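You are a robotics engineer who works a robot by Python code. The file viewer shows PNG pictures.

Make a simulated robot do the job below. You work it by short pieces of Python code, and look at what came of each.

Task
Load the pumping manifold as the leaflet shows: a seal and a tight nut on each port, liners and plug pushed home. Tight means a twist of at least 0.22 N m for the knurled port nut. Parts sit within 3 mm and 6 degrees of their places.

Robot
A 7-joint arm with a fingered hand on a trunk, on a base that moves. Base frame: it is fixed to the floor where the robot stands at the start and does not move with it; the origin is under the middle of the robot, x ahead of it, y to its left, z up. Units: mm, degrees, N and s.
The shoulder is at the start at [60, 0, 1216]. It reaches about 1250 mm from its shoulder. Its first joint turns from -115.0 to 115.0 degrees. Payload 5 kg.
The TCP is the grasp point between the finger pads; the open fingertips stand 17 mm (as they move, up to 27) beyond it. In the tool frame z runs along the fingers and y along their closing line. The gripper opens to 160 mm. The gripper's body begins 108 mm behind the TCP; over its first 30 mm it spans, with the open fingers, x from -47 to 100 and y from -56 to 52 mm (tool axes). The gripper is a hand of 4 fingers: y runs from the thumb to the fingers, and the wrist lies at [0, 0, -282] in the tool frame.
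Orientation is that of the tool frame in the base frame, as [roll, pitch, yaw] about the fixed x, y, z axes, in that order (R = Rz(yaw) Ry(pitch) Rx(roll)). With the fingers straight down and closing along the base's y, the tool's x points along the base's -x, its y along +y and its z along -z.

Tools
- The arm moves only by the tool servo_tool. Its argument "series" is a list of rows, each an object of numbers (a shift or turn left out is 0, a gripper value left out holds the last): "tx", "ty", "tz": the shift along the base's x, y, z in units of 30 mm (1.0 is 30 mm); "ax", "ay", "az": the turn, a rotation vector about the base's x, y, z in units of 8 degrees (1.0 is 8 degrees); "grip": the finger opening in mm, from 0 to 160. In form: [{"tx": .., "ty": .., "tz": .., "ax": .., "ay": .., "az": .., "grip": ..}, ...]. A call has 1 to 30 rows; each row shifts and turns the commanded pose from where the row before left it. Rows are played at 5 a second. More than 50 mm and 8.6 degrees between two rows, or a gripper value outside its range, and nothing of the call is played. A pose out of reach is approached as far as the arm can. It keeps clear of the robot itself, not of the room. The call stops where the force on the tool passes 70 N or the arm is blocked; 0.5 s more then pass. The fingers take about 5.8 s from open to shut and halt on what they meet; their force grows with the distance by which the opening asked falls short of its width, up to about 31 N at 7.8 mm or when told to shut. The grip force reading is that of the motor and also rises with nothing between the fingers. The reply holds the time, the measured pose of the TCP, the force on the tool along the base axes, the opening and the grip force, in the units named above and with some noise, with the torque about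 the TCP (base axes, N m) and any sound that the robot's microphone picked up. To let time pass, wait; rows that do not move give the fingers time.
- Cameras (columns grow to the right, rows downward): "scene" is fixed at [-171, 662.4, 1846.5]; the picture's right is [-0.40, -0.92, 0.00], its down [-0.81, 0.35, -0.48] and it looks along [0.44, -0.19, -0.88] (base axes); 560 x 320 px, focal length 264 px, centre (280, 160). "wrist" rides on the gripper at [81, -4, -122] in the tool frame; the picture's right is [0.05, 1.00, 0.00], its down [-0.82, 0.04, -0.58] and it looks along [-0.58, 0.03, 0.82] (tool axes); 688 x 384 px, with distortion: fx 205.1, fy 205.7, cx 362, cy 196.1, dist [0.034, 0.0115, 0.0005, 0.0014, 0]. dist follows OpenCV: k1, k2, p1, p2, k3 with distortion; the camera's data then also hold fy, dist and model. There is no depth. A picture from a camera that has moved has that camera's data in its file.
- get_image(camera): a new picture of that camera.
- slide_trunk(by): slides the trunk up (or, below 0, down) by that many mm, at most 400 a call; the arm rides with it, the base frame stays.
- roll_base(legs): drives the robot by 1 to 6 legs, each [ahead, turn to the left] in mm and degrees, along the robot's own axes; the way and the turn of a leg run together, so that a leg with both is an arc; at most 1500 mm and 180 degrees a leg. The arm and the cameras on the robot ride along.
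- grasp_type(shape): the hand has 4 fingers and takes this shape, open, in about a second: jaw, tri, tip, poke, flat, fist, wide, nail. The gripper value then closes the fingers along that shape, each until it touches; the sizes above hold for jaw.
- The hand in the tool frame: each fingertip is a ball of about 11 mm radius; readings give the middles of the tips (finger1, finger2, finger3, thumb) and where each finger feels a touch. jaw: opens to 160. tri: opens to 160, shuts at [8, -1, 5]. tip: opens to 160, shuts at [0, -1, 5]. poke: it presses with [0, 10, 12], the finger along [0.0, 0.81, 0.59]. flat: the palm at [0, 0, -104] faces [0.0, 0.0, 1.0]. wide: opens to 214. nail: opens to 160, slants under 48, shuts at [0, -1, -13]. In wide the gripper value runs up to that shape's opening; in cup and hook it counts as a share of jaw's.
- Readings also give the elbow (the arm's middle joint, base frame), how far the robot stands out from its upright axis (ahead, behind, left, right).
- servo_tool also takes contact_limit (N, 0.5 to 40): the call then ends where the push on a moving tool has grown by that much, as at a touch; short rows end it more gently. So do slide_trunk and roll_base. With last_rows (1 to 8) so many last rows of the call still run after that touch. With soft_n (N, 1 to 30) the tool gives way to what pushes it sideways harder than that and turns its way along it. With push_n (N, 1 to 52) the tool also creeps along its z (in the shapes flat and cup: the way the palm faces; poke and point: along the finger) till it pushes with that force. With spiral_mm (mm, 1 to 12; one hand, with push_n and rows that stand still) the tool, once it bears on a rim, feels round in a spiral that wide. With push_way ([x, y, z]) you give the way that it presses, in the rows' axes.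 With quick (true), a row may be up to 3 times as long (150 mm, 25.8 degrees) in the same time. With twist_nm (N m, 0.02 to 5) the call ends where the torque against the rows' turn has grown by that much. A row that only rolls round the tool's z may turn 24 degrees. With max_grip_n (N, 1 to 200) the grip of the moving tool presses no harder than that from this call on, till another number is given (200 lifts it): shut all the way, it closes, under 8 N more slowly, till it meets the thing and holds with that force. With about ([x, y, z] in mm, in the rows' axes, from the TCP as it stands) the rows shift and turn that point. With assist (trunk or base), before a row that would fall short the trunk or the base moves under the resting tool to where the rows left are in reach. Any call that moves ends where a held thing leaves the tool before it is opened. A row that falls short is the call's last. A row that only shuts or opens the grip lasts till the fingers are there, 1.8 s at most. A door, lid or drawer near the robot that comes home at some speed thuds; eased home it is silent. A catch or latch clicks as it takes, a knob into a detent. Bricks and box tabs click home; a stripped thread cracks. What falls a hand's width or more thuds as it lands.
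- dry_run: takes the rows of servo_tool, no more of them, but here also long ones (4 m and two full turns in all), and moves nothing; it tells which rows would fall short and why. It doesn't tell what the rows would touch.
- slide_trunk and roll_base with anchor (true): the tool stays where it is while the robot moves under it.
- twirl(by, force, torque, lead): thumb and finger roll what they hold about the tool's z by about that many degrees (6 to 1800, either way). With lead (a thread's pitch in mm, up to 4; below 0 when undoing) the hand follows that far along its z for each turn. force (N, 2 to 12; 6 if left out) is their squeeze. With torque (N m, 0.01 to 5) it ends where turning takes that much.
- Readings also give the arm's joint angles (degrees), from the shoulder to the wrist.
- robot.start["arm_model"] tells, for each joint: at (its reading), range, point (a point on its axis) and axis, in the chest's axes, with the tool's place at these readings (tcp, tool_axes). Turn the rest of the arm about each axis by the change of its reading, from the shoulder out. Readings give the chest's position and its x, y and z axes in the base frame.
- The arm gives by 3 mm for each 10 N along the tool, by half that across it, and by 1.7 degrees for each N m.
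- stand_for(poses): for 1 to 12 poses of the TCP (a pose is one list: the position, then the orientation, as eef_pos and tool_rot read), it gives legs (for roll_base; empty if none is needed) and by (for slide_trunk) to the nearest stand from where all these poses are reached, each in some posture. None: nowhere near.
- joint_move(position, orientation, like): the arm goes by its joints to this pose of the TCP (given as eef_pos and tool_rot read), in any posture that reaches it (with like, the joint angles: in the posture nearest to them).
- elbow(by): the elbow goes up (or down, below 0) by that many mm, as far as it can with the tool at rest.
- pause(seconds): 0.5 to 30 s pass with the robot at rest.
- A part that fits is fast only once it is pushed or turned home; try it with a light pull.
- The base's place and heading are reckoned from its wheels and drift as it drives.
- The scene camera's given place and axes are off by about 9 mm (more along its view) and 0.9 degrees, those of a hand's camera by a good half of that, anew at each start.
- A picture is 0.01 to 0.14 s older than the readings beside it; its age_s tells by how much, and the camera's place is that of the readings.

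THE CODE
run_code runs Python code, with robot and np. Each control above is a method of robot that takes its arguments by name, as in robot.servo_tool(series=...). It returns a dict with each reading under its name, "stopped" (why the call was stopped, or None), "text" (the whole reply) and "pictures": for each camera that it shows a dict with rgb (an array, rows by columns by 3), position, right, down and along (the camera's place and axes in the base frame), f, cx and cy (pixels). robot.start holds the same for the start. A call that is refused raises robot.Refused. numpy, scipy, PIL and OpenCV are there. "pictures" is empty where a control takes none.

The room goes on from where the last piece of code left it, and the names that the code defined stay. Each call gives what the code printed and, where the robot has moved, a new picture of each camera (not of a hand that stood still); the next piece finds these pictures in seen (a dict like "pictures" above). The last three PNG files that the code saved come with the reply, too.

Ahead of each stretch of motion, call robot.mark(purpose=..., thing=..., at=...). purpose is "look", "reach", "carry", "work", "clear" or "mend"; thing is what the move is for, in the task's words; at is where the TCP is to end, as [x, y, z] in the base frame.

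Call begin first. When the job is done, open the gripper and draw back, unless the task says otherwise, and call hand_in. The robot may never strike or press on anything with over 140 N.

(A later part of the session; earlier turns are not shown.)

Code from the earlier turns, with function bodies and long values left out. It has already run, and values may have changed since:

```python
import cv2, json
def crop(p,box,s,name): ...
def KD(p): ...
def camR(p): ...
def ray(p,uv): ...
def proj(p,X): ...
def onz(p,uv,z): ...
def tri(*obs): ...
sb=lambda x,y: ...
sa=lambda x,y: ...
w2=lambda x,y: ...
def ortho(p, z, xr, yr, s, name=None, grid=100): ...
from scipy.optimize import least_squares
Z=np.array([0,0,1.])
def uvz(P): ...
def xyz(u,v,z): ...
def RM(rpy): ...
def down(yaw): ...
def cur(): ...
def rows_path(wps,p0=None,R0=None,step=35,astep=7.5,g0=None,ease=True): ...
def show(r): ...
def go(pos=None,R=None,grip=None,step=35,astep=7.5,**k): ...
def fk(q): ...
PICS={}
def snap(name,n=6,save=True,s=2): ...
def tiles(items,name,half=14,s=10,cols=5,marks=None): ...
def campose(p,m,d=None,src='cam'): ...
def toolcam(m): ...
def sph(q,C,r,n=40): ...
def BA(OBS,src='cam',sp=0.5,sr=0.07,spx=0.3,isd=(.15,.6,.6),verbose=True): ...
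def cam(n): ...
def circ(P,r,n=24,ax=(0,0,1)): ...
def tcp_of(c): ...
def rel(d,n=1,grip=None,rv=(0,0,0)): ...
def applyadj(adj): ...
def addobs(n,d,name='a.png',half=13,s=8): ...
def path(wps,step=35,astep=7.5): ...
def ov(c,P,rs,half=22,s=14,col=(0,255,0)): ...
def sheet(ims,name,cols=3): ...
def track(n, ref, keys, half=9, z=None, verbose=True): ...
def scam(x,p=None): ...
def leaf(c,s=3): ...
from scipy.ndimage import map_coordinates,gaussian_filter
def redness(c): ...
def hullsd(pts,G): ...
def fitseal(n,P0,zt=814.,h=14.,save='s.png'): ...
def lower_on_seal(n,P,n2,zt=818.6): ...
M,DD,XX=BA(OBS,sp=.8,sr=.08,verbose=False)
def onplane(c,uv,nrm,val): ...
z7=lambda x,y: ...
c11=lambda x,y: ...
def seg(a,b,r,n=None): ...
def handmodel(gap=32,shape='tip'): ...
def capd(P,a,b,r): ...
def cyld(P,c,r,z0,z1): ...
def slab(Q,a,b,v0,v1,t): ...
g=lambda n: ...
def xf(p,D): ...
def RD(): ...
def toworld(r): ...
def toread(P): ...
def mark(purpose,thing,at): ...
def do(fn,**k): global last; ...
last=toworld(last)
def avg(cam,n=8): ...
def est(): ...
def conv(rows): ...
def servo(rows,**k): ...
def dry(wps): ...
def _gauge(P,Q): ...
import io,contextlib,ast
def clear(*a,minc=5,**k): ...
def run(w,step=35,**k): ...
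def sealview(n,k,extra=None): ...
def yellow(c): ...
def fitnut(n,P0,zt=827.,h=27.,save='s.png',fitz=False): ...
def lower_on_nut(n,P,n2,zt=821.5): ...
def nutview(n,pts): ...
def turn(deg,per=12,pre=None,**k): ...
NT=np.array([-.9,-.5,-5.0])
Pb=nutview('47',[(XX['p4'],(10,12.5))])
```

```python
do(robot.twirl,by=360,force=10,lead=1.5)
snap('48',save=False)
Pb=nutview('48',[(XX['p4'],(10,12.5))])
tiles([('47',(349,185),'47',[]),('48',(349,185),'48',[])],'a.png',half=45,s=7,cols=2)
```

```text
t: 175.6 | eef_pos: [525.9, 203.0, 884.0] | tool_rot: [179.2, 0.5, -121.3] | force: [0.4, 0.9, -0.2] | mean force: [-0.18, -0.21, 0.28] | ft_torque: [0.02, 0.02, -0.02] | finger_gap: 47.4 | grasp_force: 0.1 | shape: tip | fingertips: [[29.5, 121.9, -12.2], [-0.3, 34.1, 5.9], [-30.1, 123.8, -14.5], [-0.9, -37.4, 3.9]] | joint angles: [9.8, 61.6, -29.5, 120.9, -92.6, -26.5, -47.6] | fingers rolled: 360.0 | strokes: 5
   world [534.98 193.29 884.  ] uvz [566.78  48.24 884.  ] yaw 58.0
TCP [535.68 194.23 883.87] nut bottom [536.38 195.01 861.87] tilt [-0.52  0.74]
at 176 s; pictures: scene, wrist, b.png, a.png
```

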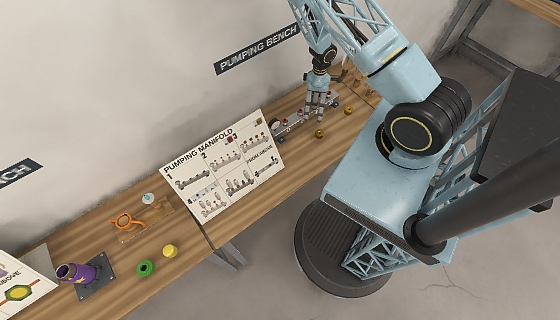

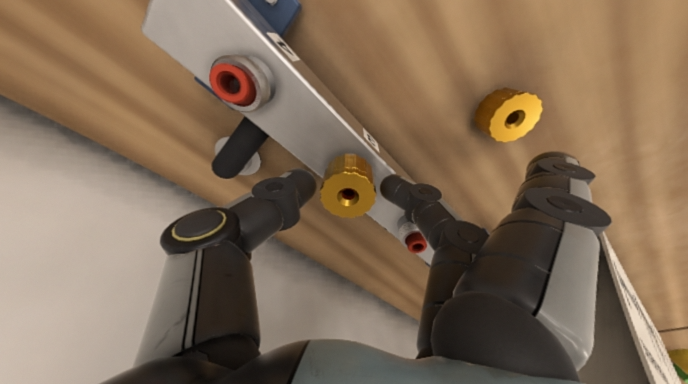

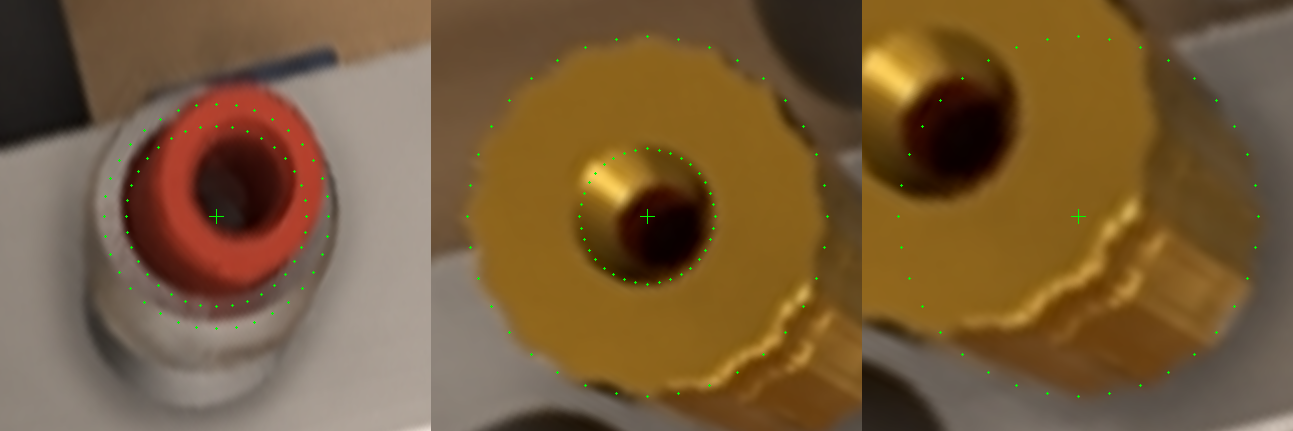

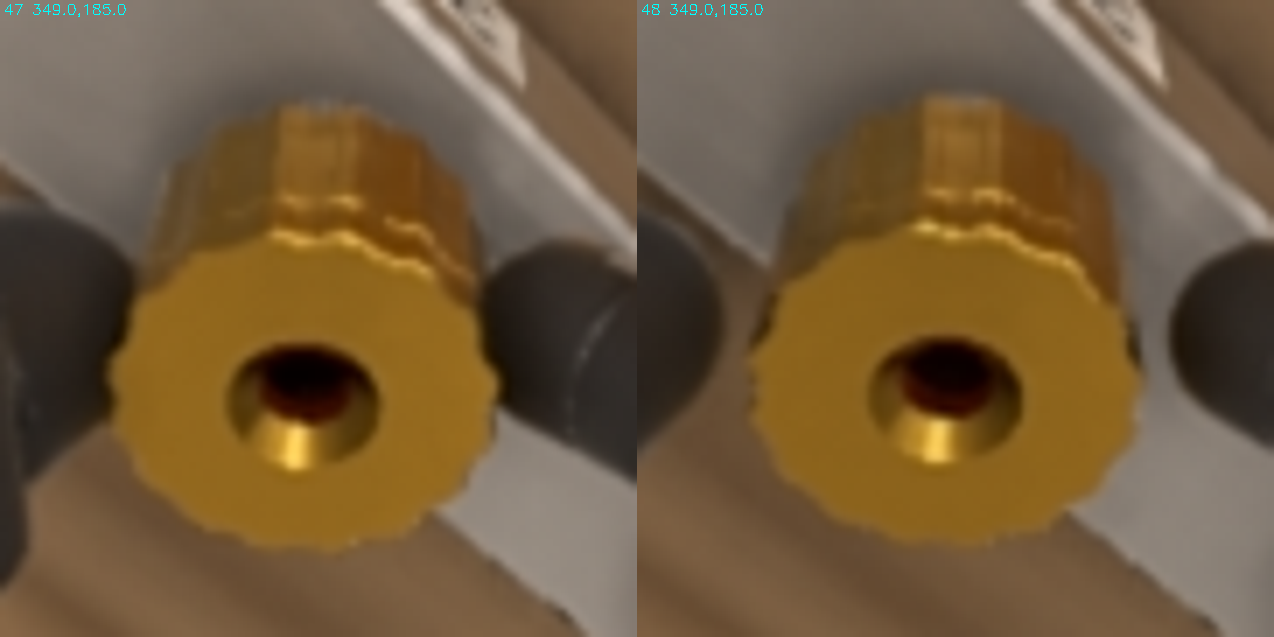

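```python
it=[]
for n in ('47','48'):
    for k in('p4','p2'):
        c=cam(n);P=XX[k]; it.append((n,proj(c,P+3*Z)[0],n+k,[]))
tiles(it,'a.png',half=34,s=8,cols=2)
S2=avg('scene');crop(S2,(270,60,360,150),10,'b.png')
print(last['text'])
```

```text
t: 175.6
eef_pos: [525.9, 203.0, 884.0]
tool_rot: [179.2, 0.5, -121.3]
force: [0.4, 0.9, -0.2]
mean force: [-0.18, -0.21, 0.28]
ft_torque: [0.02, 0.02, -0.02]
finger_gap: 47.4
grasp_force: 0.1
shape: tip
fingertips: [[29.5, 121.9, -12.2], [-0.3, 34.1, 5.9], [-30.1, 123.8, -14.5], [-0.9, -37.4, 3.9]]
joint angles: [9.8, 61.6, -29.5, 120.9, -92.6, -26.5, -47.6]
elbow: [447.8, 392.9, 1583.7]
trunk travel left (down, up): [-731.0, 259.0]
robot x, y, heading: [-27.7, 195.6, 33.1]
stands out: [589.0, 310.0, 374.0, 382.0]
chest position: [-28.2, 194.0, 1376.3]
chest axes: [[0.8369, 0.5474, -0.0001], [-0.5474, 0.8369, 0.0], [0.0001, 0.0, 1.0]]
fingers rolled: 360.0
strokes: 5
at 176 s; pictures: a.png, b.png
```

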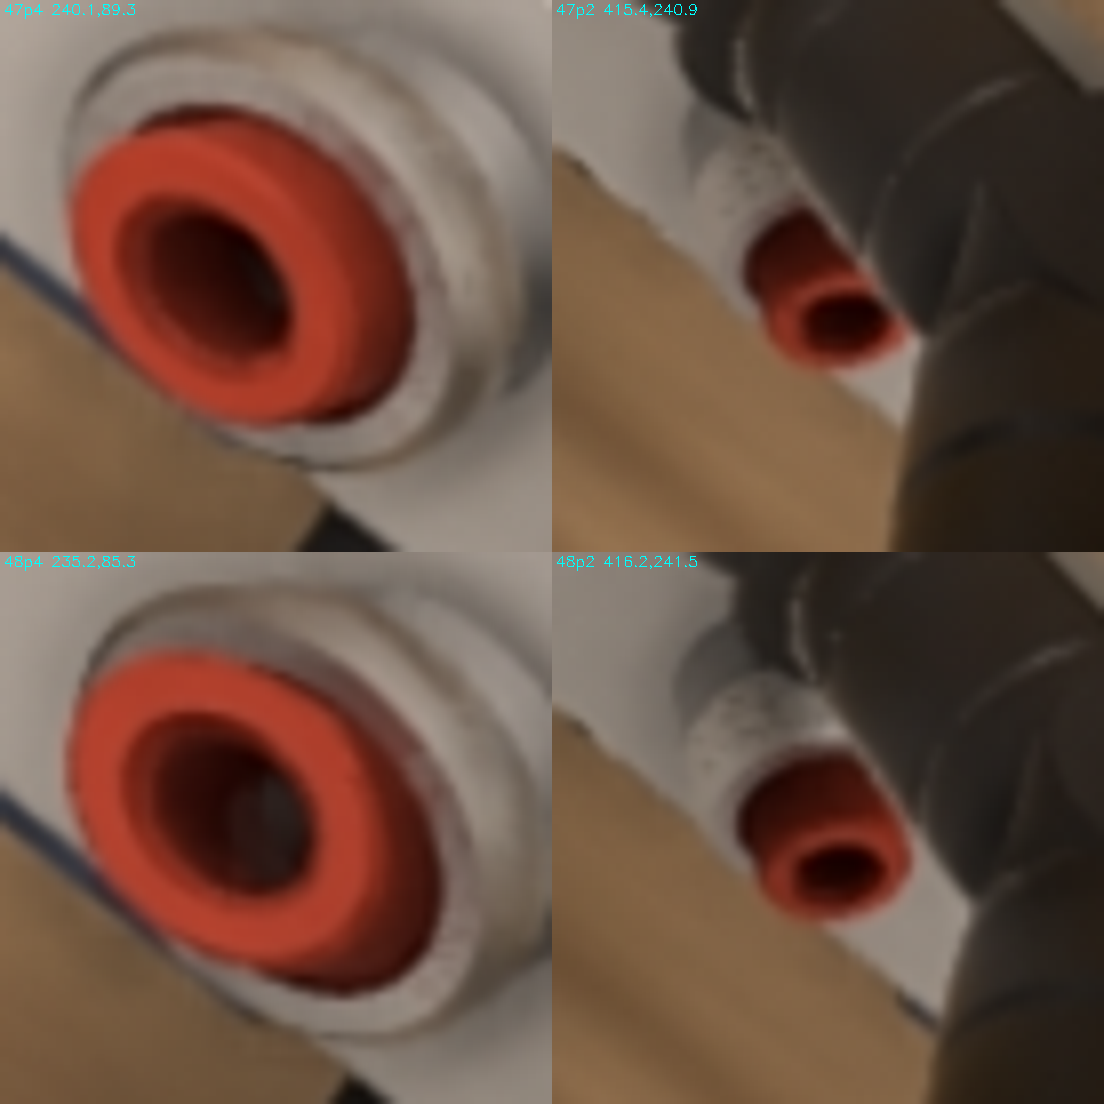

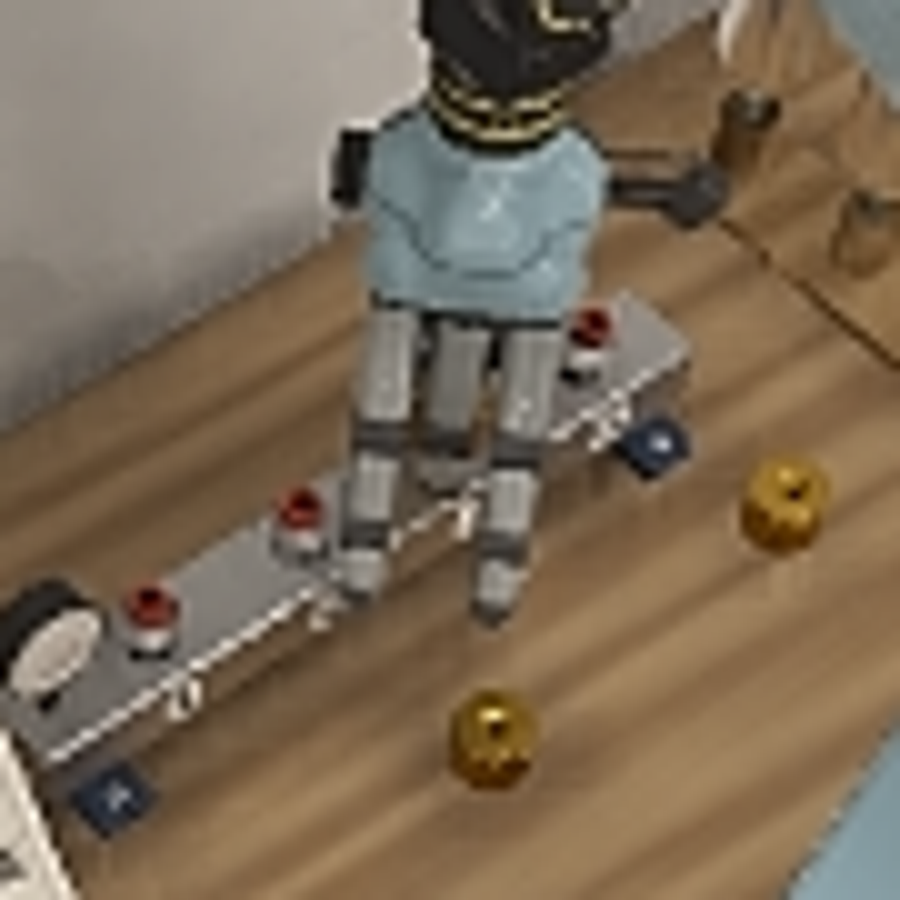

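```python
def yaw_now(): return (est()[1].as_euler('xyz',degrees=True)[2]+360)%360-180
def rewind(yaw,grip=None,shift=(0,0,0)):
    T,R0=est();y0=yaw_now();dy=(yaw-y0)%360
    fix=(down(y0)*R0.inv()).as_rotvec(degrees=True)
    n=int(np.ceil(dy/22))
    ab=RD().inv().apply(R0.apply([NT[0],NT[1],0]))
    rows=rel(shift,1,rv=fix+np.array([0,0,7]),grip=grip)+rel((0,0,0),n,rv=(0,0,dy-7))
    return servo(rows,about=[float(a) for a in ab])
rewind(150)
snap('49',save=False)
Pb=nutview('49',[(XX['p4'],(10,12.5))])
```

```text
t: 177.3 | eef_pos: [528.4, 204.2, 885.8] | tool_rot: [-179.9, -0.1, -29.0] | force: [-0.3, -0.2, 0.1] | ft_torque: [0.02, -0.01, -0.01] | finger_gap: 47.6 | grasp_force: 0.1 | shape: tip | fingertips: [[30.1, 124.2, -14.6], [-0.3, 34.1, 5.9], [-30.2, 123.5, -13.0], [-0.9, -37.4, 3.9]] | joint angles: [12.5, 60.3, -26.0, 121.0, -93.0, -22.4, -140.5] | joints allow a turn about the tool's z of: [310.0, -90.0]
   world [537.49 194.46 885.8 ] uvz [569.51  48.72 885.8 ] yaw 150.3
TCP [538.28 193.33 884.01] nut bottom [537.81 194.23 862.01] tilt [0.17 0.04]
at 177 s; pictures: scene, wrist, b.png
```

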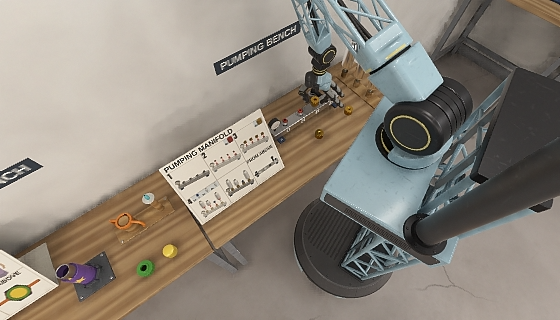

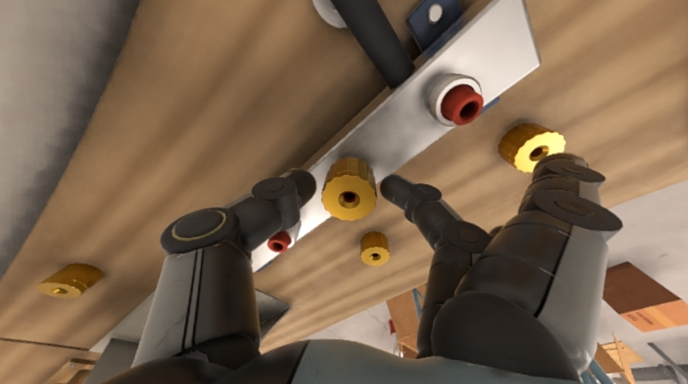

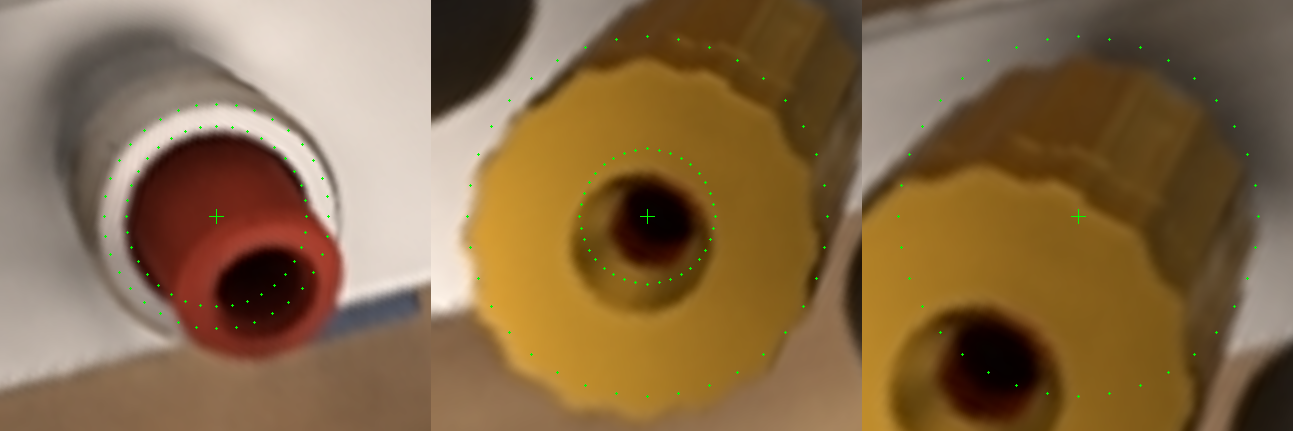

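```python
servo(rel((-2.3,.3,0),1)+rel((0,0,0),1,grip=32),max_grip_n=200)
turn(92,per=11,push_n=2,twist_nm=.28)
snap('50',save=False)
Pb=nutview('50',[(XX['p4'],(10,12.5))])
```

```text
t: 179.4 | eef_pos: [526.0, 203.3, 884.3] | tool_rot: [-180.0, 0.0, -29.3] | force: [0.3, 0.8, 0.2] | ft_torque: [-0.03, 0.03, 0.01] | finger_gap: 34.4 | grasp_force: 11.8 | shape: tip | fingertips: [[29.1, 95.1, 4.4], [0.0, 26.8, 6.2], [-29.2, 100.4, 2.1], [-0.2, -30.3, 4.4]] | touch: [-, [-1.2, 18.8, 5.7], -, [0.8, -19.7, 3.8]] | joint angles: [12.6, 60.2, -25.9, 121.3, -92.5, -22.3, -140.9] | joints allow a turn about the tool's z of: [310.0, -90.0]
   world [535.08 193.59 884.3 ] uvz [566.95  48.5  884.3 ] yaw 150.0
t: 181.9 | eef_pos: [525.5, 204.9, 881.6] | tool_rot: [179.8, 0.0, -121.6] | force: [3.0, 2.9, 2.3] | ft_torque: [-0.03, -0.04, 0.05] | finger_gap: 34.8 | grasp_force: 10.4 | shape: tip | fingertips: [[30.1, 94.4, 5.2], [0.3, 25.3, 6.2], [-29.9, 93.6, 4.8], [-0.2, -30.3, 4.4]] | touch: [-, [-0.3, 18.7, 6.0], -, [1.1, -20.4, 4.2]] | joint angles: [10.6, 61.2, -28.0, 121.1, -92.1, -24.4, -48.1] | joints allow a turn about the tool's z of: [220.0, -180.0]
   world [534.6 195.2 881.6] uvz [566.91  50.18 881.6 ] yaw 57.7
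TCP [535.13 194.15 883.  ] nut bottom [535.94 194.7  861.  ] tilt [-0.25  0.14]
at 182 s; pictures: scene, wrist, b.png
```

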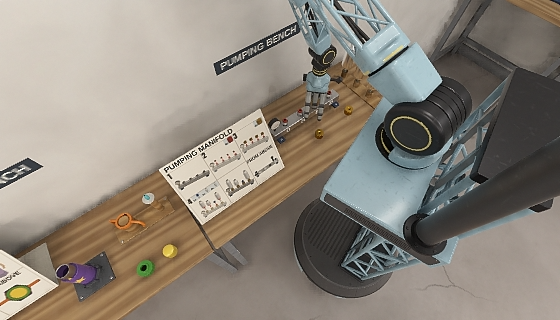

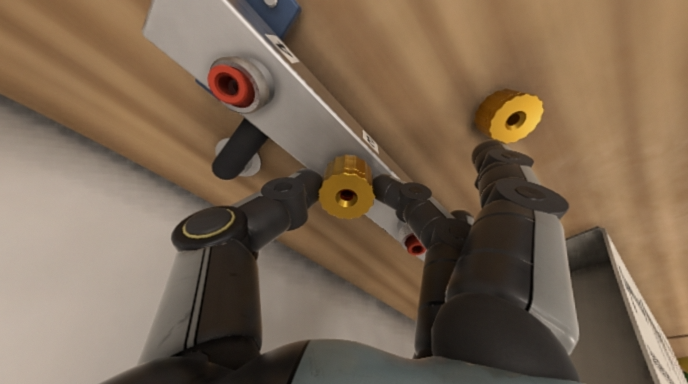

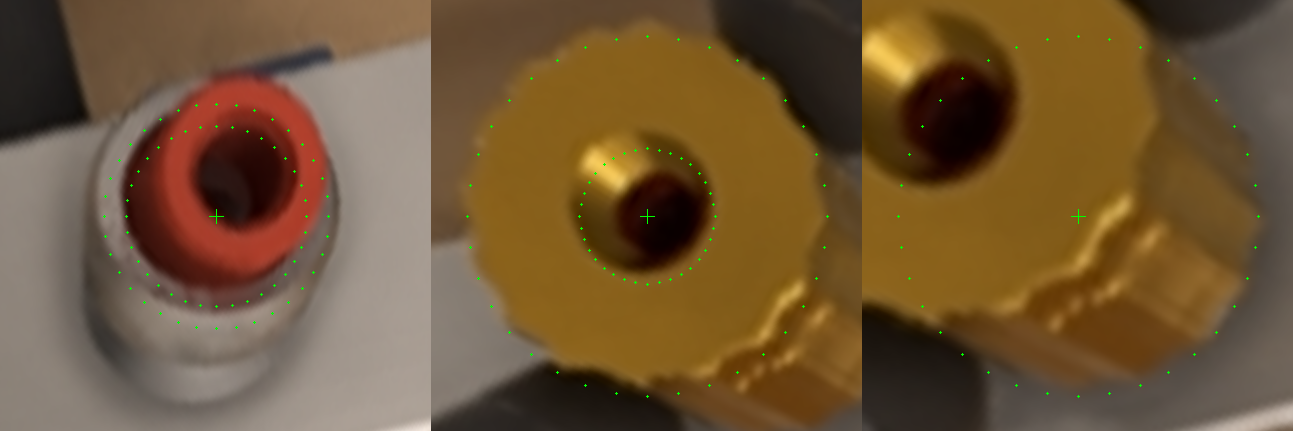

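```python
NT=np.array([0,-1.0,-5.0])
def regrip(deg,shift=(0,0,0),F=15,op=47):
    _,R0=cur();ab=RD().inv().apply(R0.apply([NT[0],NT[1],0]));n=int(np.ceil(deg/23))
    servo(rel((0,0,0),1,grip=op)+rel(shift,n,rv=(0,0,deg))+rel((0,0,0),1,grip=0),about=[float(a) for a in ab],max_grip_n=F)
def stroke(deg,per=11,tq=.28,pitch=2.0):
    n=int(np.ceil(deg/per));_,Rt=cur();ab=RD().inv().apply(Rt.apply([NT[0],NT[1],0]))
    return servo(rel((0,0,-pitch*deg/360),n,rv=(0,0,-deg)),about=[float(a) for a in ab],twist_nm=tq)
try:
    regrip(92,shift=(.6,.6,1.2))
except robot.Refused as ex:
    print(ex)
else:
    stroke(92)
    snap('51',save=False)
    Pb=nutview('51',[(XX['p4'],(10,12.5))])
```

```text
t: 185.9 | eef_pos: [524.5, 203.8, 883.3] | tool_rot: [179.8, 0.0, -29.1] | force: [0.6, 1.4, 0.7] | ft_torque: [-0.04, 0.03, 0.05] | finger_gap: 34.0 | grasp_force: 14.5 | shape: tip | fingertips: [[30.1, 111.3, -3.4], [0.3, 25.3, 6.2], [-29.8, 112.3, -5.3], [-0.2, -30.3, 4.4]] | touch: [-, [-0.2, 18.3, 5.6], -, [1.4, -21.3, 4.3]] | joint angles: [13.4, 59.9, -24.8, 121.3, -93.7, -21.2, -140.3] | joints allow a turn about the tool's z of: [310.0, -90.0]
   world [533.59 194.11 883.3 ] uvz [565.65  49.39 883.3 ] yaw 150.2
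t: 188.1 | eef_pos: [526.0, 206.0, 882.1] | tool_rot: [179.9, -0.3, -121.5] | force: [3.5, -0.5, -0.2] | ft_torque: [-0.01, -0.03, 0.03] | finger_gap: 34.0 | grasp_force: 14.7 | shape: tip | fingertips: [[29.9, 95.2, 5.1], [0.3, 25.3, 6.2], [-29.4, 100.5, 3.0], [-0.2, -30.3, 4.4]] | touch: [-, [-0.8, 18.1, 6.3], -, [0.5, -20.5, 3.4]] | joint angles: [10.2, 61.3, -28.2, 121.1, -92.3, -24.3, -47.5] | joints allow a turn about the tool's z of: [220.0, -180.0]
   world [535.12 196.29 882.1 ] uvz [567.69  51.1  882.1 ] yaw 57.8
TCP [534.77 195.12 883.58] nut bottom [535.51 194.52 861.58] tilt [-0.28 -0.18]
at 188 s; pictures: scene, wrist, b.png
```

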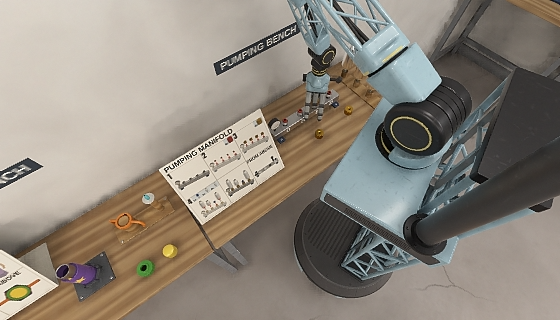

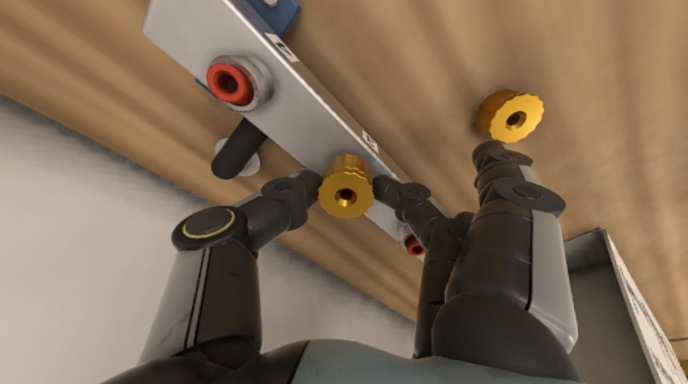

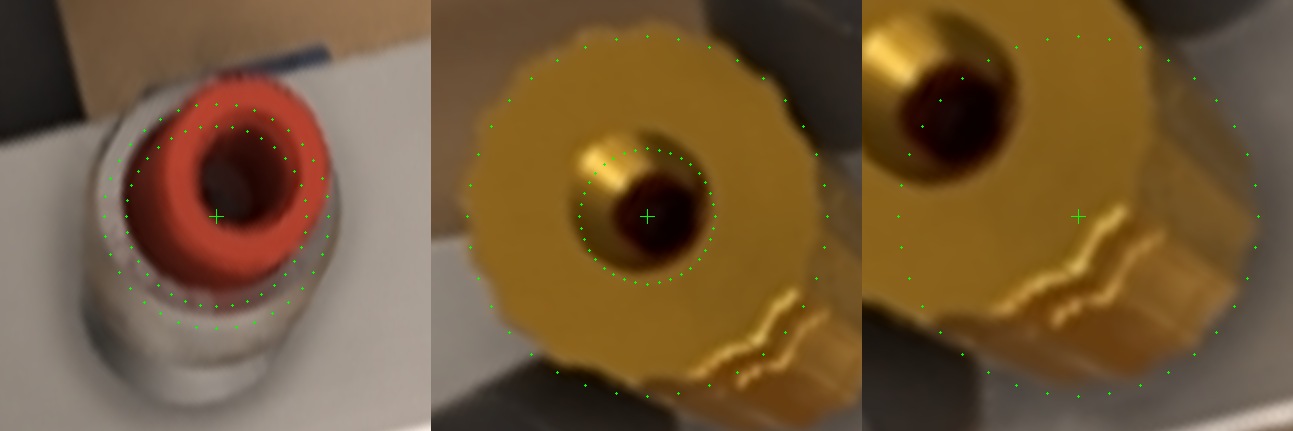

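```python
def plan(n,P,half,s): return ortho(cam(n),P[2],(P[0]-half,P[0]+half),(P[1]-half,P[1]+half),s,grid=0)[:2*half*s-1,:2*half*s-1]
sheet([ov(cam(n),XX['p4'],(10,12.5),s=9,half=22) for n in('47','48','50','51','46','49')],'a.png')
# relative camera pose by tracked static features, then nut height
def relpose(n,ref):
    g0=cv2.cvtColor(PICS[ref]['rgb'],cv2.COLOR_RGB2GRAY);g1=cv2.cvtColor(PICS[n]['rgb'],cv2.COLOR_RGB2GRAY)
    cr=cam(ref)
    lab=lambda k,dz=-15:np.r_[(XX[k]-25*np.array([np.cos(np.radians(14.07)),np.sin(np.radians(14.07)),0]))[:2],845+dz]
    P=np.array([XX['mcB'],XX['n3'],lab('p4'),lab('p3'),XX['p2']+9*Z,onz(cr,(228,168),835)])
    u0=proj(cr,P).astype(np.float32);u1,st,_=cv2.calcOpticalFlowPyrLK(g0,g1,u0,None,winSize=(15,15),maxLevel=2)
    s=least_squares(lambda d:np.r_[((proj(campose(PICS[n],M,d),P)-u1)/.2).ravel(),d[:3]/1.2,d[3:]/.1],np.zeros(6),loss='soft_l1');return s.x
Pn=onz(cam('47'),(304+302/7-.5,140+407/7-.5),891.5)
for n in('48','50','51'):
    d=relpose(n,'47');c=campose(PICS[n],M,d)
    u1,_,_=cv2.calcOpticalFlowPyrLK(g('47'),g(n),proj(cam('47'),Pn).astype(np.float32),None,winSize=(25,25),maxLevel=1)
    s=least_squares(lambda z:proj(c,[Pn[0],Pn[1],z[0]])[0]-u1[0],[890.]);print(n,d,'nut top',s.x,s.fun)
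```

```text
48 [-0.05 -0.39  2.09 -0.21 -0.06  0.22] nut top [890.76] [-0.13 -0.01]
50 [-0.1   1.52  2.38 -0.61 -0.02  0.41] nut top [891.75] [-0.63 -0.07]
51 [-0.06  0.28  1.09 -0.42 -0.02  0.33] nut top [890.28] [-0.26 -0.03]
at 188 s; pictures: a.png
```

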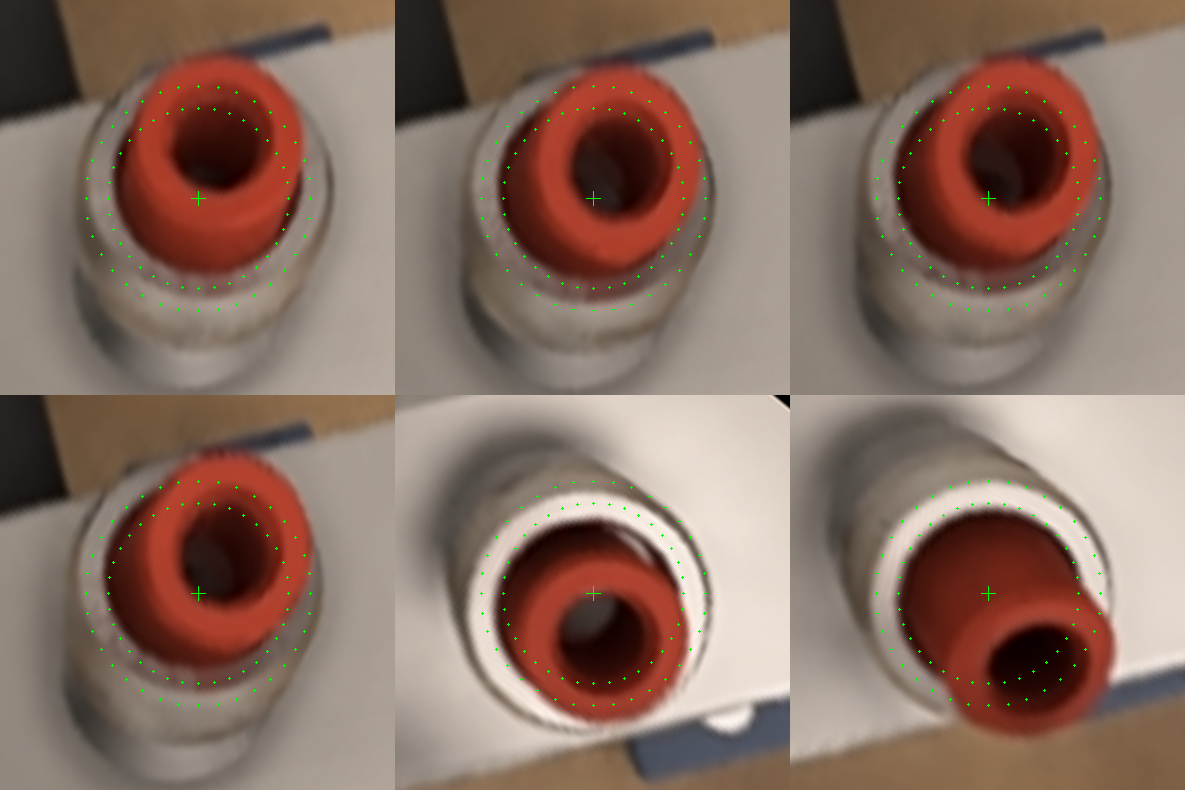

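```python
servo(rel((0.7,0,2),2)+rel((0,0,0),3))
```

```text
t: 189.1 | eef_pos: [526.1, 205.8, 882.3] | tool_rot: [179.8, -0.3, -121.5] | force: [1.1, 2.6, 0.0] | mean force: [1.46, 2.48, -0.08] | ft_torque: [0.07, 0.03, 0.06] | finger_gap: 34.0 | grasp_force: 14.8 | shape: tip | fingertips: [[29.9, 95.2, 5.1], [0.3, 25.3, 6.2], [-29.4, 100.5, 3.0], [-0.2, -30.3, 4.4]] | touch: [-, [0.3, 18.2, 5.1], -, [1.3, -20.3, 4.1]] | joint angles: [10.2, 61.3, -28.3, 121.0, -92.6, -24.5, -47.4] | joints allow a turn about the tool's z of: [220.0, -180.0]
   world [535.21 196.09 882.3 ] uvz [567.73  50.88 882.3 ] yaw 57.8
at 189 s; pictures: scene, wrist
```

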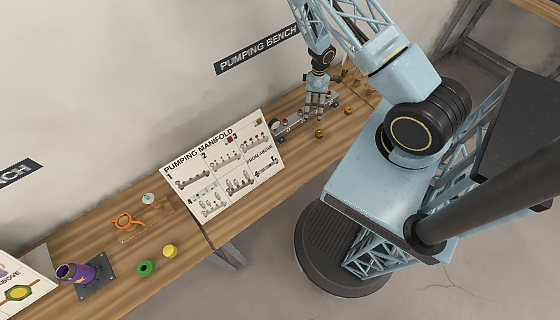

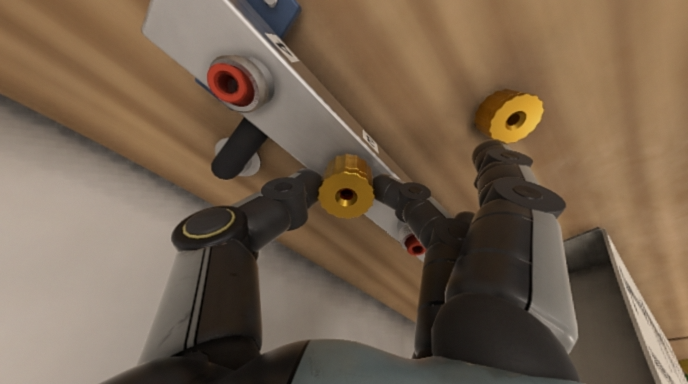

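```python
servo(rel((0,0.5,3),4)+rel((0,0,0),2),contact_limit=5)
snap('52',save=False)
tiles([('51',(349,185),'51',[]),('52',(349,185),'52',[])],'a.png',half=45,s=7,cols=2)
```

```text
t: 190.3 | eef_pos: [526.3, 206.0, 882.3] | tool_rot: [179.7, -0.3, -121.2] | force: [0.0, 0.0, -0.4] | ft_torque: [0.04, -0.01, -0.02] | finger_gap: 33.8 | grasp_force: 15.0 | shape: tip | fingertips: [[29.9, 95.2, 5.1], [0.3, 25.3, 6.2], [-29.4, 100.5, 3.0], [-0.2, -30.3, 4.4]] | touch: [-, [0.2, 17.4, 6.0], -, [0.7, -19.9, 4.2]] | joint angles: [10.1, 61.3, -28.3, 121.0, -92.8, -24.5, -47.4] | joints allow a turn about the tool's z of: [220.0, -180.0] | stopped in row 3: the force on the tool changed by as much as was asked; the commanded pose now lies on the row's line, as far along as the tool got
STOPPED: stopped in row 3: the force on the tool changed by as much as was asked; the commanded pose now lies on the row's line, as far along as the tool got
   world [535.42 196.29 882.3 ] uvz [567.98  51.02 882.3 ] yaw 58.1
at 190 s; pictures: scene, wrist, a.png
```

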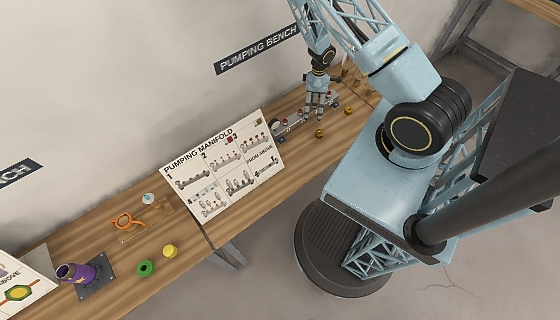

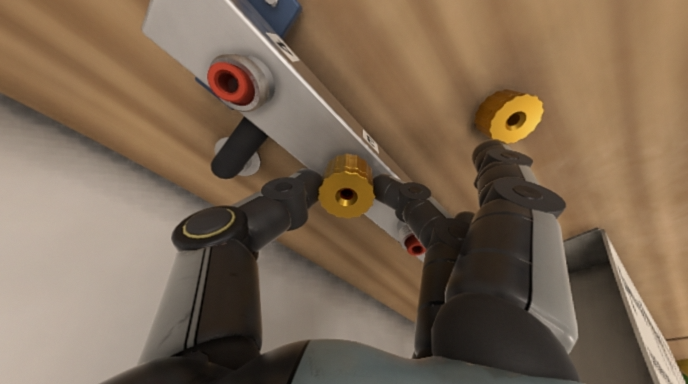

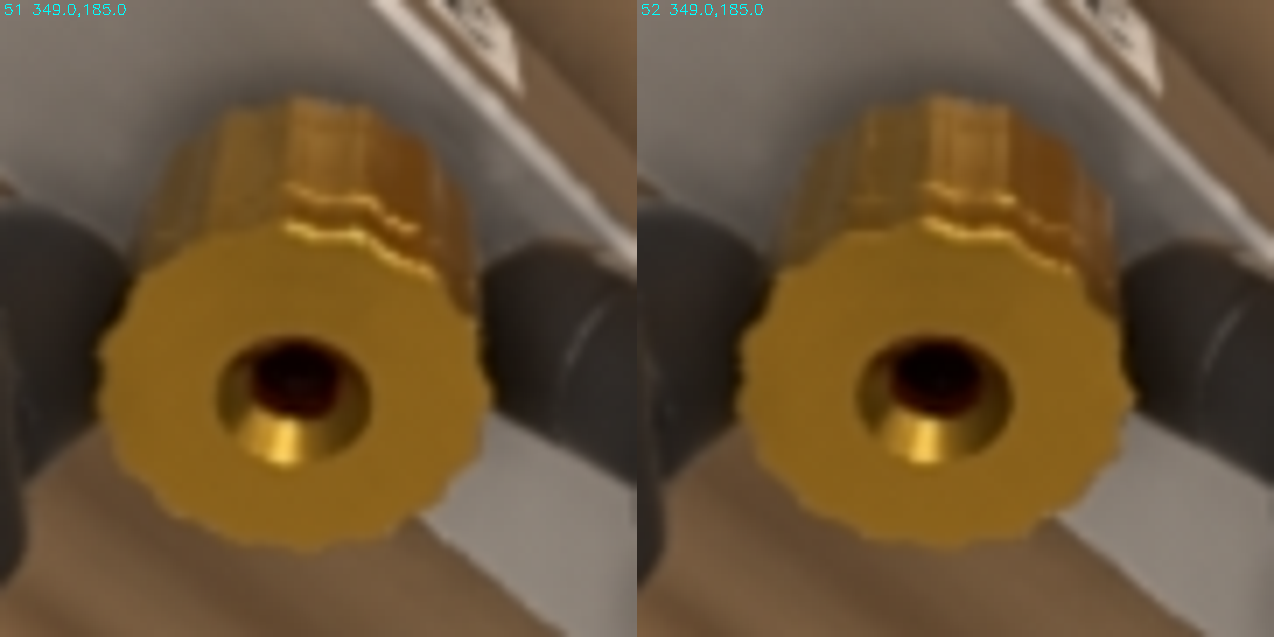

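```python
def quiet(f,*a,**k):
    b=io.StringIO()
    with contextlib.redirect_stdout(b): r=f(*a,**k)
    L=last;snd=[l for l in L['text'].split('\n') if 'sound' in l or 'heard' in l]
    print(f.__name__,'t',L['t'],'pos',L['eef_pos'],'yaw %.1f'%((L['tool_rot'][2]+360)%360-180),'F',L['force'],'T',L['ft_torque'],'gap',L['finger_gap'],L['grasp_force'],'touch',L.get('touch'),snd,L['stopped'])
    return last
def tighten(deg,nmax,per=11):
    for i in range(nmax):
        F=np.array(last['force']);sh=np.clip(RD().apply(F)/5,-1,1);sh[2]=0
        quiet(regrip,deg,shift=sh)
        assert not last['stopped'] and 31<last['finger_gap']<40
        r=quiet(stroke,deg,per=per,pitch=1.5)
        if r['stopped'] or r['ft_torque'][2]>.12 or np.linalg.norm(r['force'])>9: return r
tighten(92,5)
snap('53',save=False)
Pb=nutview('53',[(XX['p4'],(10,12.5))])
```

```text
regrip t 194.2 pos [534.78 193.09 882.9 ] yaw 150.0 F [-0.1, 1.1, -0.7] T [-0.01, -0.04, 0.02] gap 32.6 15.1 touch [None, [-0.1, 18.0, 6.3], None, [0.2, -21.9, 4.5]] [] None
stroke t 196.4 pos [535.6  195.18 882.1 ] yaw 58.1 F [0.5, 1.9, 0.0] T [0.02, 0.04, 0.02] gap 32.5 14.8 touch [None, [0.1, 17.7, 5.5], None, [0.1, -20.8, 3.6]] [] None
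regrip t 200.6 pos [533.79 194.31 883.5 ] yaw 149.9 F [0.7, 0.4, -0.5] T [-0.02, 0.02, 0.05] gap 33.4 14.9 touch [None, [-0.2, 19.4, 6.0], None, [-0.2, -18.2, 4.0]] [] None
stroke t 202.9 pos [534.2 194.7 883.2] yaw 57.8 F [1.0, 0.1, 0.5] T [0.01, -0.05, 0.06] gap 33.3 14.8 touch [None, [-0.3, 18.8, 5.6], None, [0.2, -19.1, 3.9]] [] None
regrip t 207.0 pos [535.38 193.29 881.8 ] yaw 150.0 F [0.4, 1.9, -0.4] T [-0.01, 0.05, -0.03] gap 33.7 14.9 touch [None, [0.3, 19.5, 6.4], None, [-0.2, -20.0, 4.2]] [] None
stroke t 209.3 pos [535.09 194.09 881.7 ] yaw 57.8 F [0.6, -2.4, 0.1] T [0.03, 0.05, 0.02] gap 33.8 14.9 touch [None, [0.2, 19.4, 6.3], None, [0.7, -20.3, 4.0]] [] None
regrip t 213.2 pos [533.88 193.41 882.7 ] yaw 150.1 F [-0.5, 0.3, 0.4] T [-0.02, -0.01, -0.01] gap 34.5 14.9 touch [None, [0.6, 19.4, 6.0], None, [-1.7, -19.9, 4.8]] [] None
stroke t 215.4 pos [534.98 193.29 882.2 ] yaw 58.1 F [-0.7, 1.0, 0.4] T [0.04, 0.05, 0.07] gap 34.5 14.9 touch [None, [-0.1, 19.1, 5.8], None, [0.4, -20.1, 4.0]] [] None
regrip t 219.4 pos [535.7  195.18 883.7 ] yaw 150.3 F [0.8, 1.2, -0.4] T [-0.02, 0.01, -0.03] gap 34.4 15.2 touch [None, [0.6, 19.1, 5.9], None, [-0.7, -21.0, 4.0]] [] None
stroke t 221.6 pos [535.29 194.59 883.5 ] yaw 58.0 F [-3.4, -2.4, -0.2] T [-0.01, 0.1, 0.05] gap 32.9 14.9 touch [None, [0.5, 18.6, 6.0], None, [-0.7, -20.1, 4.6]] [] None
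TCP [534.36 193.95 883.96] nut bottom [535.07 193.35 861.96] tilt [-0.35 -0.16]
at 222 s; pictures: scene, wrist, b.png
```

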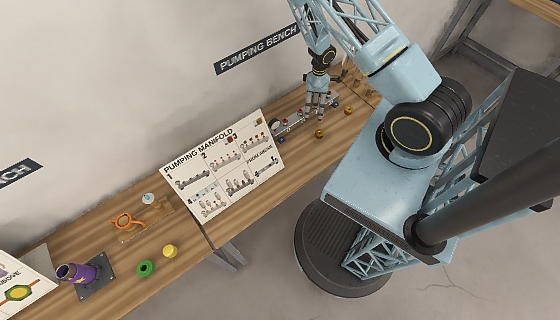

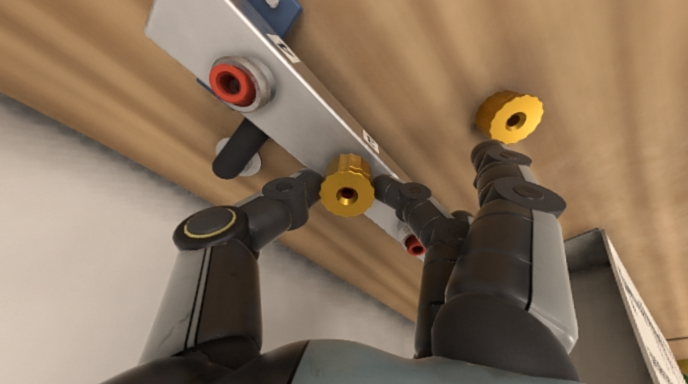

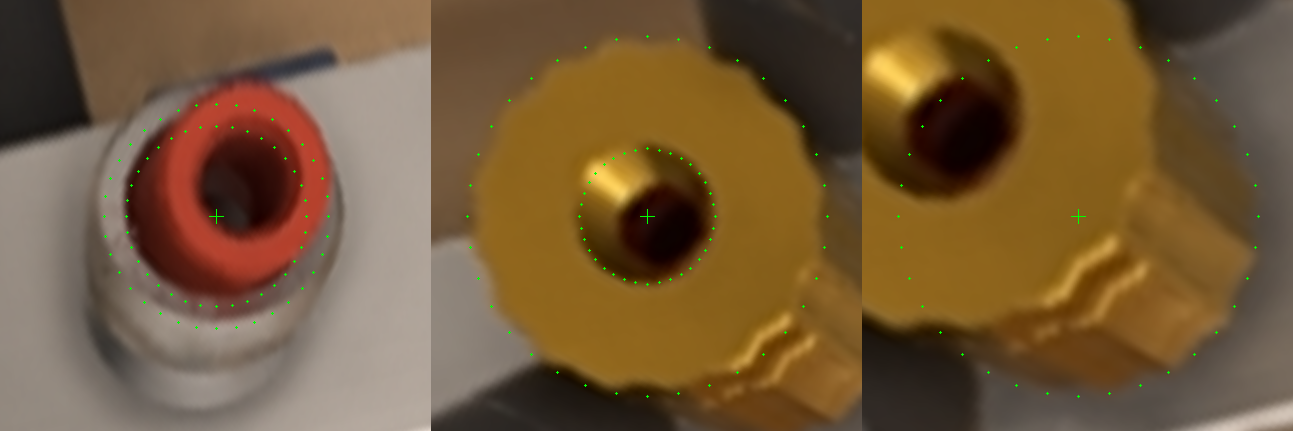

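```python
def gf(n): return cv2.GaussianBlur(PICS[n]['rgbf'].astype(np.float32),(0,0),.7)
def shift_patch(ref,n,uv,half=9,mask=None):
    A=gf(ref);B=gf(n);ys,xs=np.mgrid[-half:half+1,-half:half+1];xs=xs.ravel()+uv[0];ys=ys.ravel()+uv[1]
    if mask is not None: k=mask(xs,ys);xs=xs[k];ys=ys[k]
    a=np.concatenate([map_coordinates(A[...,c],[ys,xs],order=1) for c in range(3)])
    def r(x):
        b=np.concatenate([map_coordinates(B[...,c],[uv[1]+(ys-uv[1])*(1+x[4]/100)+x[1],uv[0]+(xs-uv[0])*(1+x[4]/100)+x[0]],order=1) for c in range(3)]);return np.r_[b*(1+x[2]/10)+x[3]*5-a,x[4]*5]
    u1,_,_=cv2.calcOpticalFlowPyrLK(g(ref),g(n),np.float32([uv]),None,winSize=(21,21),maxLevel=2)
    s=least_squares(r,np.r_[u1[0]-uv,0,0,0]+.01,loss='soft_l1',f_scale=5,diff_step=None);return uv+s.x[:2],s.x[4]
cr=cam('47')
feat={'mcB':(np.array([151.5,37.]),845),'lab4':(np.array([283.,50]),832),'lab3':(np.array([371.,140]),832),'s2':(np.array([414.,246]),879),'n3':(np.array([513.,118]),827)}
tiles([('47',uv,k) for k,(uv,z) in feat.items()],'a.png')
u0=np.array([304+302/7-.5,140+407/7-.5]);Pn=onz(cr,u0,892)
for n in('48','50','51','52','53'):
    P=np.array([onz(cr,uv,z) for uv,z in feat.values()]);u1=np.array([shift_patch('47',n,uv,6)[0] for uv,z in feat.values()])
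    s=least_squares(lambda d:np.r_[((proj(campose(PICS[n],M,d),P)-u1)/.2).ravel(),d[:3]/1.2,d[3:]/.08],np.zeros(6),loss='soft_l1');c=campose(PICS[n],M,s.x)
    un,sc=shift_patch('47',n,u0,30,mask=lambda x,y:(y>u0[1]+3)|(np.hypot(x-u0[0],y-u0[1])<14))
    s2=least_squares(lambda z:proj(c,[Pn[0],Pn[1],z[0]])[0]-un,[890.]);print(n,s.x,s.fun[:10].round(1),'nut top',s2.x,s2.fun,'scale',round(sc,2),'TCP',tcp_of(c)[0])
```

```text
48 [-0.4  -1.05  1.63 -0.01 -0.08  0.1 ] [-0.1  0.2  0.  -0.   0.2 -0.6  1.   1.1 -0.8 -0.4] nut top [890.61] [0.05 0.  ] scale 0.1 TCP [535.33 193.24 885.55]
50 [-1.1  -0.8   1.46 -0.02 -0.08 -0.01] [-0.3  0.3  0.5 -0.5  0.2 -0.8  0.8  1.  -1.4  0.1] nut top [890.14] [0.19 0.02] scale 0.07 TCP [534.21 193.31 884.51]
51 [-0.42 -1.04  0.55 -0.05 -0.06  0.18] [-0.4  1.2  0.2 -1.   0.5 -0.8  0.5  0.4 -0.8 -0. ] nut top [890.03] [0.24 0.02] scale 0.36 TCP [534.27 194.13 884.13]
52 [-1.52  0.02  1.16  0.02 -0.02  0.09] [ 0.1  0.3 -0.4 -0.7  0.5 -0.3  0.7  1.4 -0.7 -0.2] nut top [889.93] [0.06 0.01] scale 0.11 TCP [534.6  194.16 884.05]
53 [ 0.11 -0.71  0.7  -0.   -0.06  0.03] [ 0.1  0.  -0.4 -0.4  0.6  0.2  0.6  0.8 -1.  -0.3] nut top [888.09] [0.19 0.02] scale 0.02 TCP [534.56 193.26 884.7 ]
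at 222 s; pictures: a.png
```

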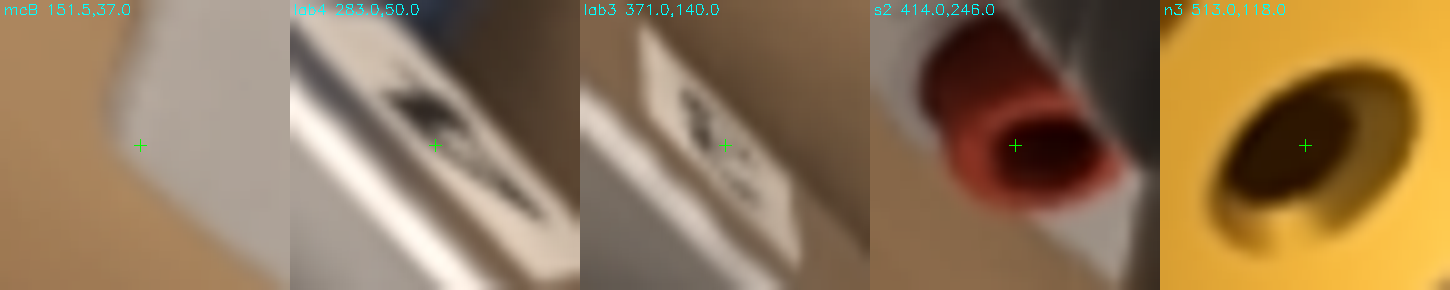

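```python
def tighten(deg,nmax,per=11,ztar=None):
    for i in range(nmax):
        F=np.array(last['force']);sh=np.clip(RD().apply(F)/5,-1,1);sh[2]=0 if ztar is None else np.clip((ztar-est()[0][2])*.7,-1.5,1.5)
        quiet(regrip,deg,shift=sh)
        assert not last['stopped'] and 31<last['finger_gap']<40
        r=quiet(stroke,deg,per=per,pitch=1.5)
        if r['stopped'] or r['ft_torque'][2]>.12 or np.linalg.norm(r['force'])>9: return r
tighten(92,6,ztar=881.5)
snap('54',save=False)
Pb=nutview('54',[(XX['p4'],(10,12.5))])
```

```text
regrip t 225.6 pos [534.89 194.39 880.5 ] yaw 150.1 F [-1.2, -0.6, -0.1] T [-0.05, -0.02, -0.04] gap 33.5 15.0 touch [None, [0.8, 18.8, 6.4], None, [-1.1, -19.5, 4.0]] [] None
stroke t 227.5 pos [533.69 194.31 881.  ] yaw 92.8 F [0.3, -0.1, 0.4] T [-0.01, 0.01, 0.09] gap 33.0 14.6 touch [None, [-0.9, 18.5, 6.7], None, [0.7, -19.9, 4.4]] [] stopped in row 7: the torque grew by the amount asked; the commanded pose is now the measured one
TCP [535.47 193.86 881.86] nut bottom [536.35 193.87 859.85] tilt [-0.31 -0.13]
at 227 s; pictures: scene, wrist, b.png
```

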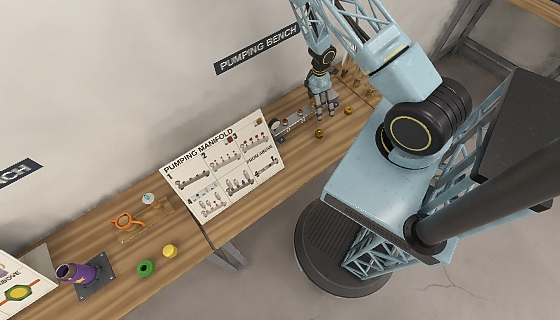

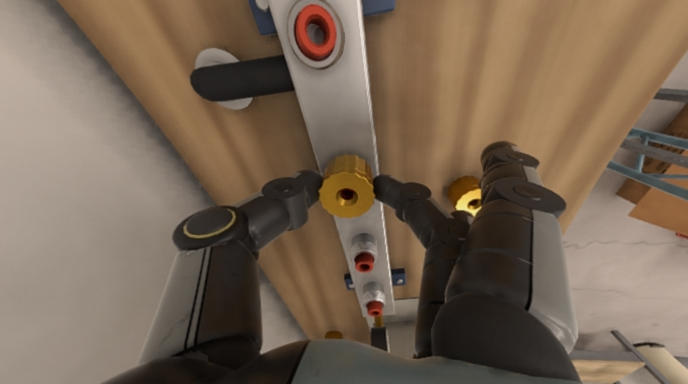

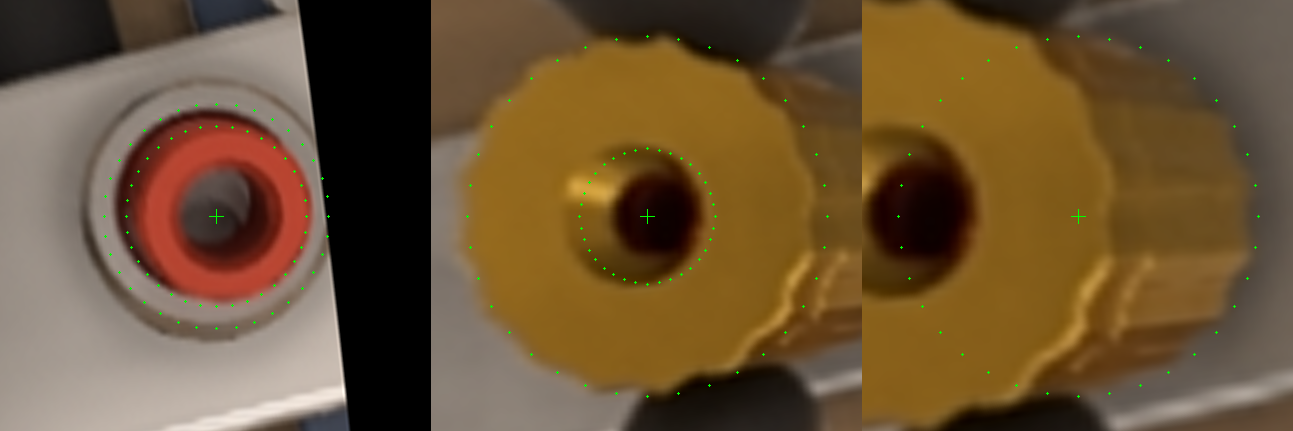

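```python
quiet(stroke,24,per=2,tq=.26,pitch=0)
```

```text
stroke t 228.5 pos [533.79 194.31 881.1 ] yaw 90.3 F [0.3, -0.5, 0.8] T [0.02, 0.02, 0.24] gap 33.2 14.8 touch [None, [-1.4, 19.1, 5.6], None, [1.1, -19.7, 5.4]] [] stopped in row 4: the torque grew by the amount asked; the commanded pose is now the measured one
at 229 s; pictures: scene, wrist
```

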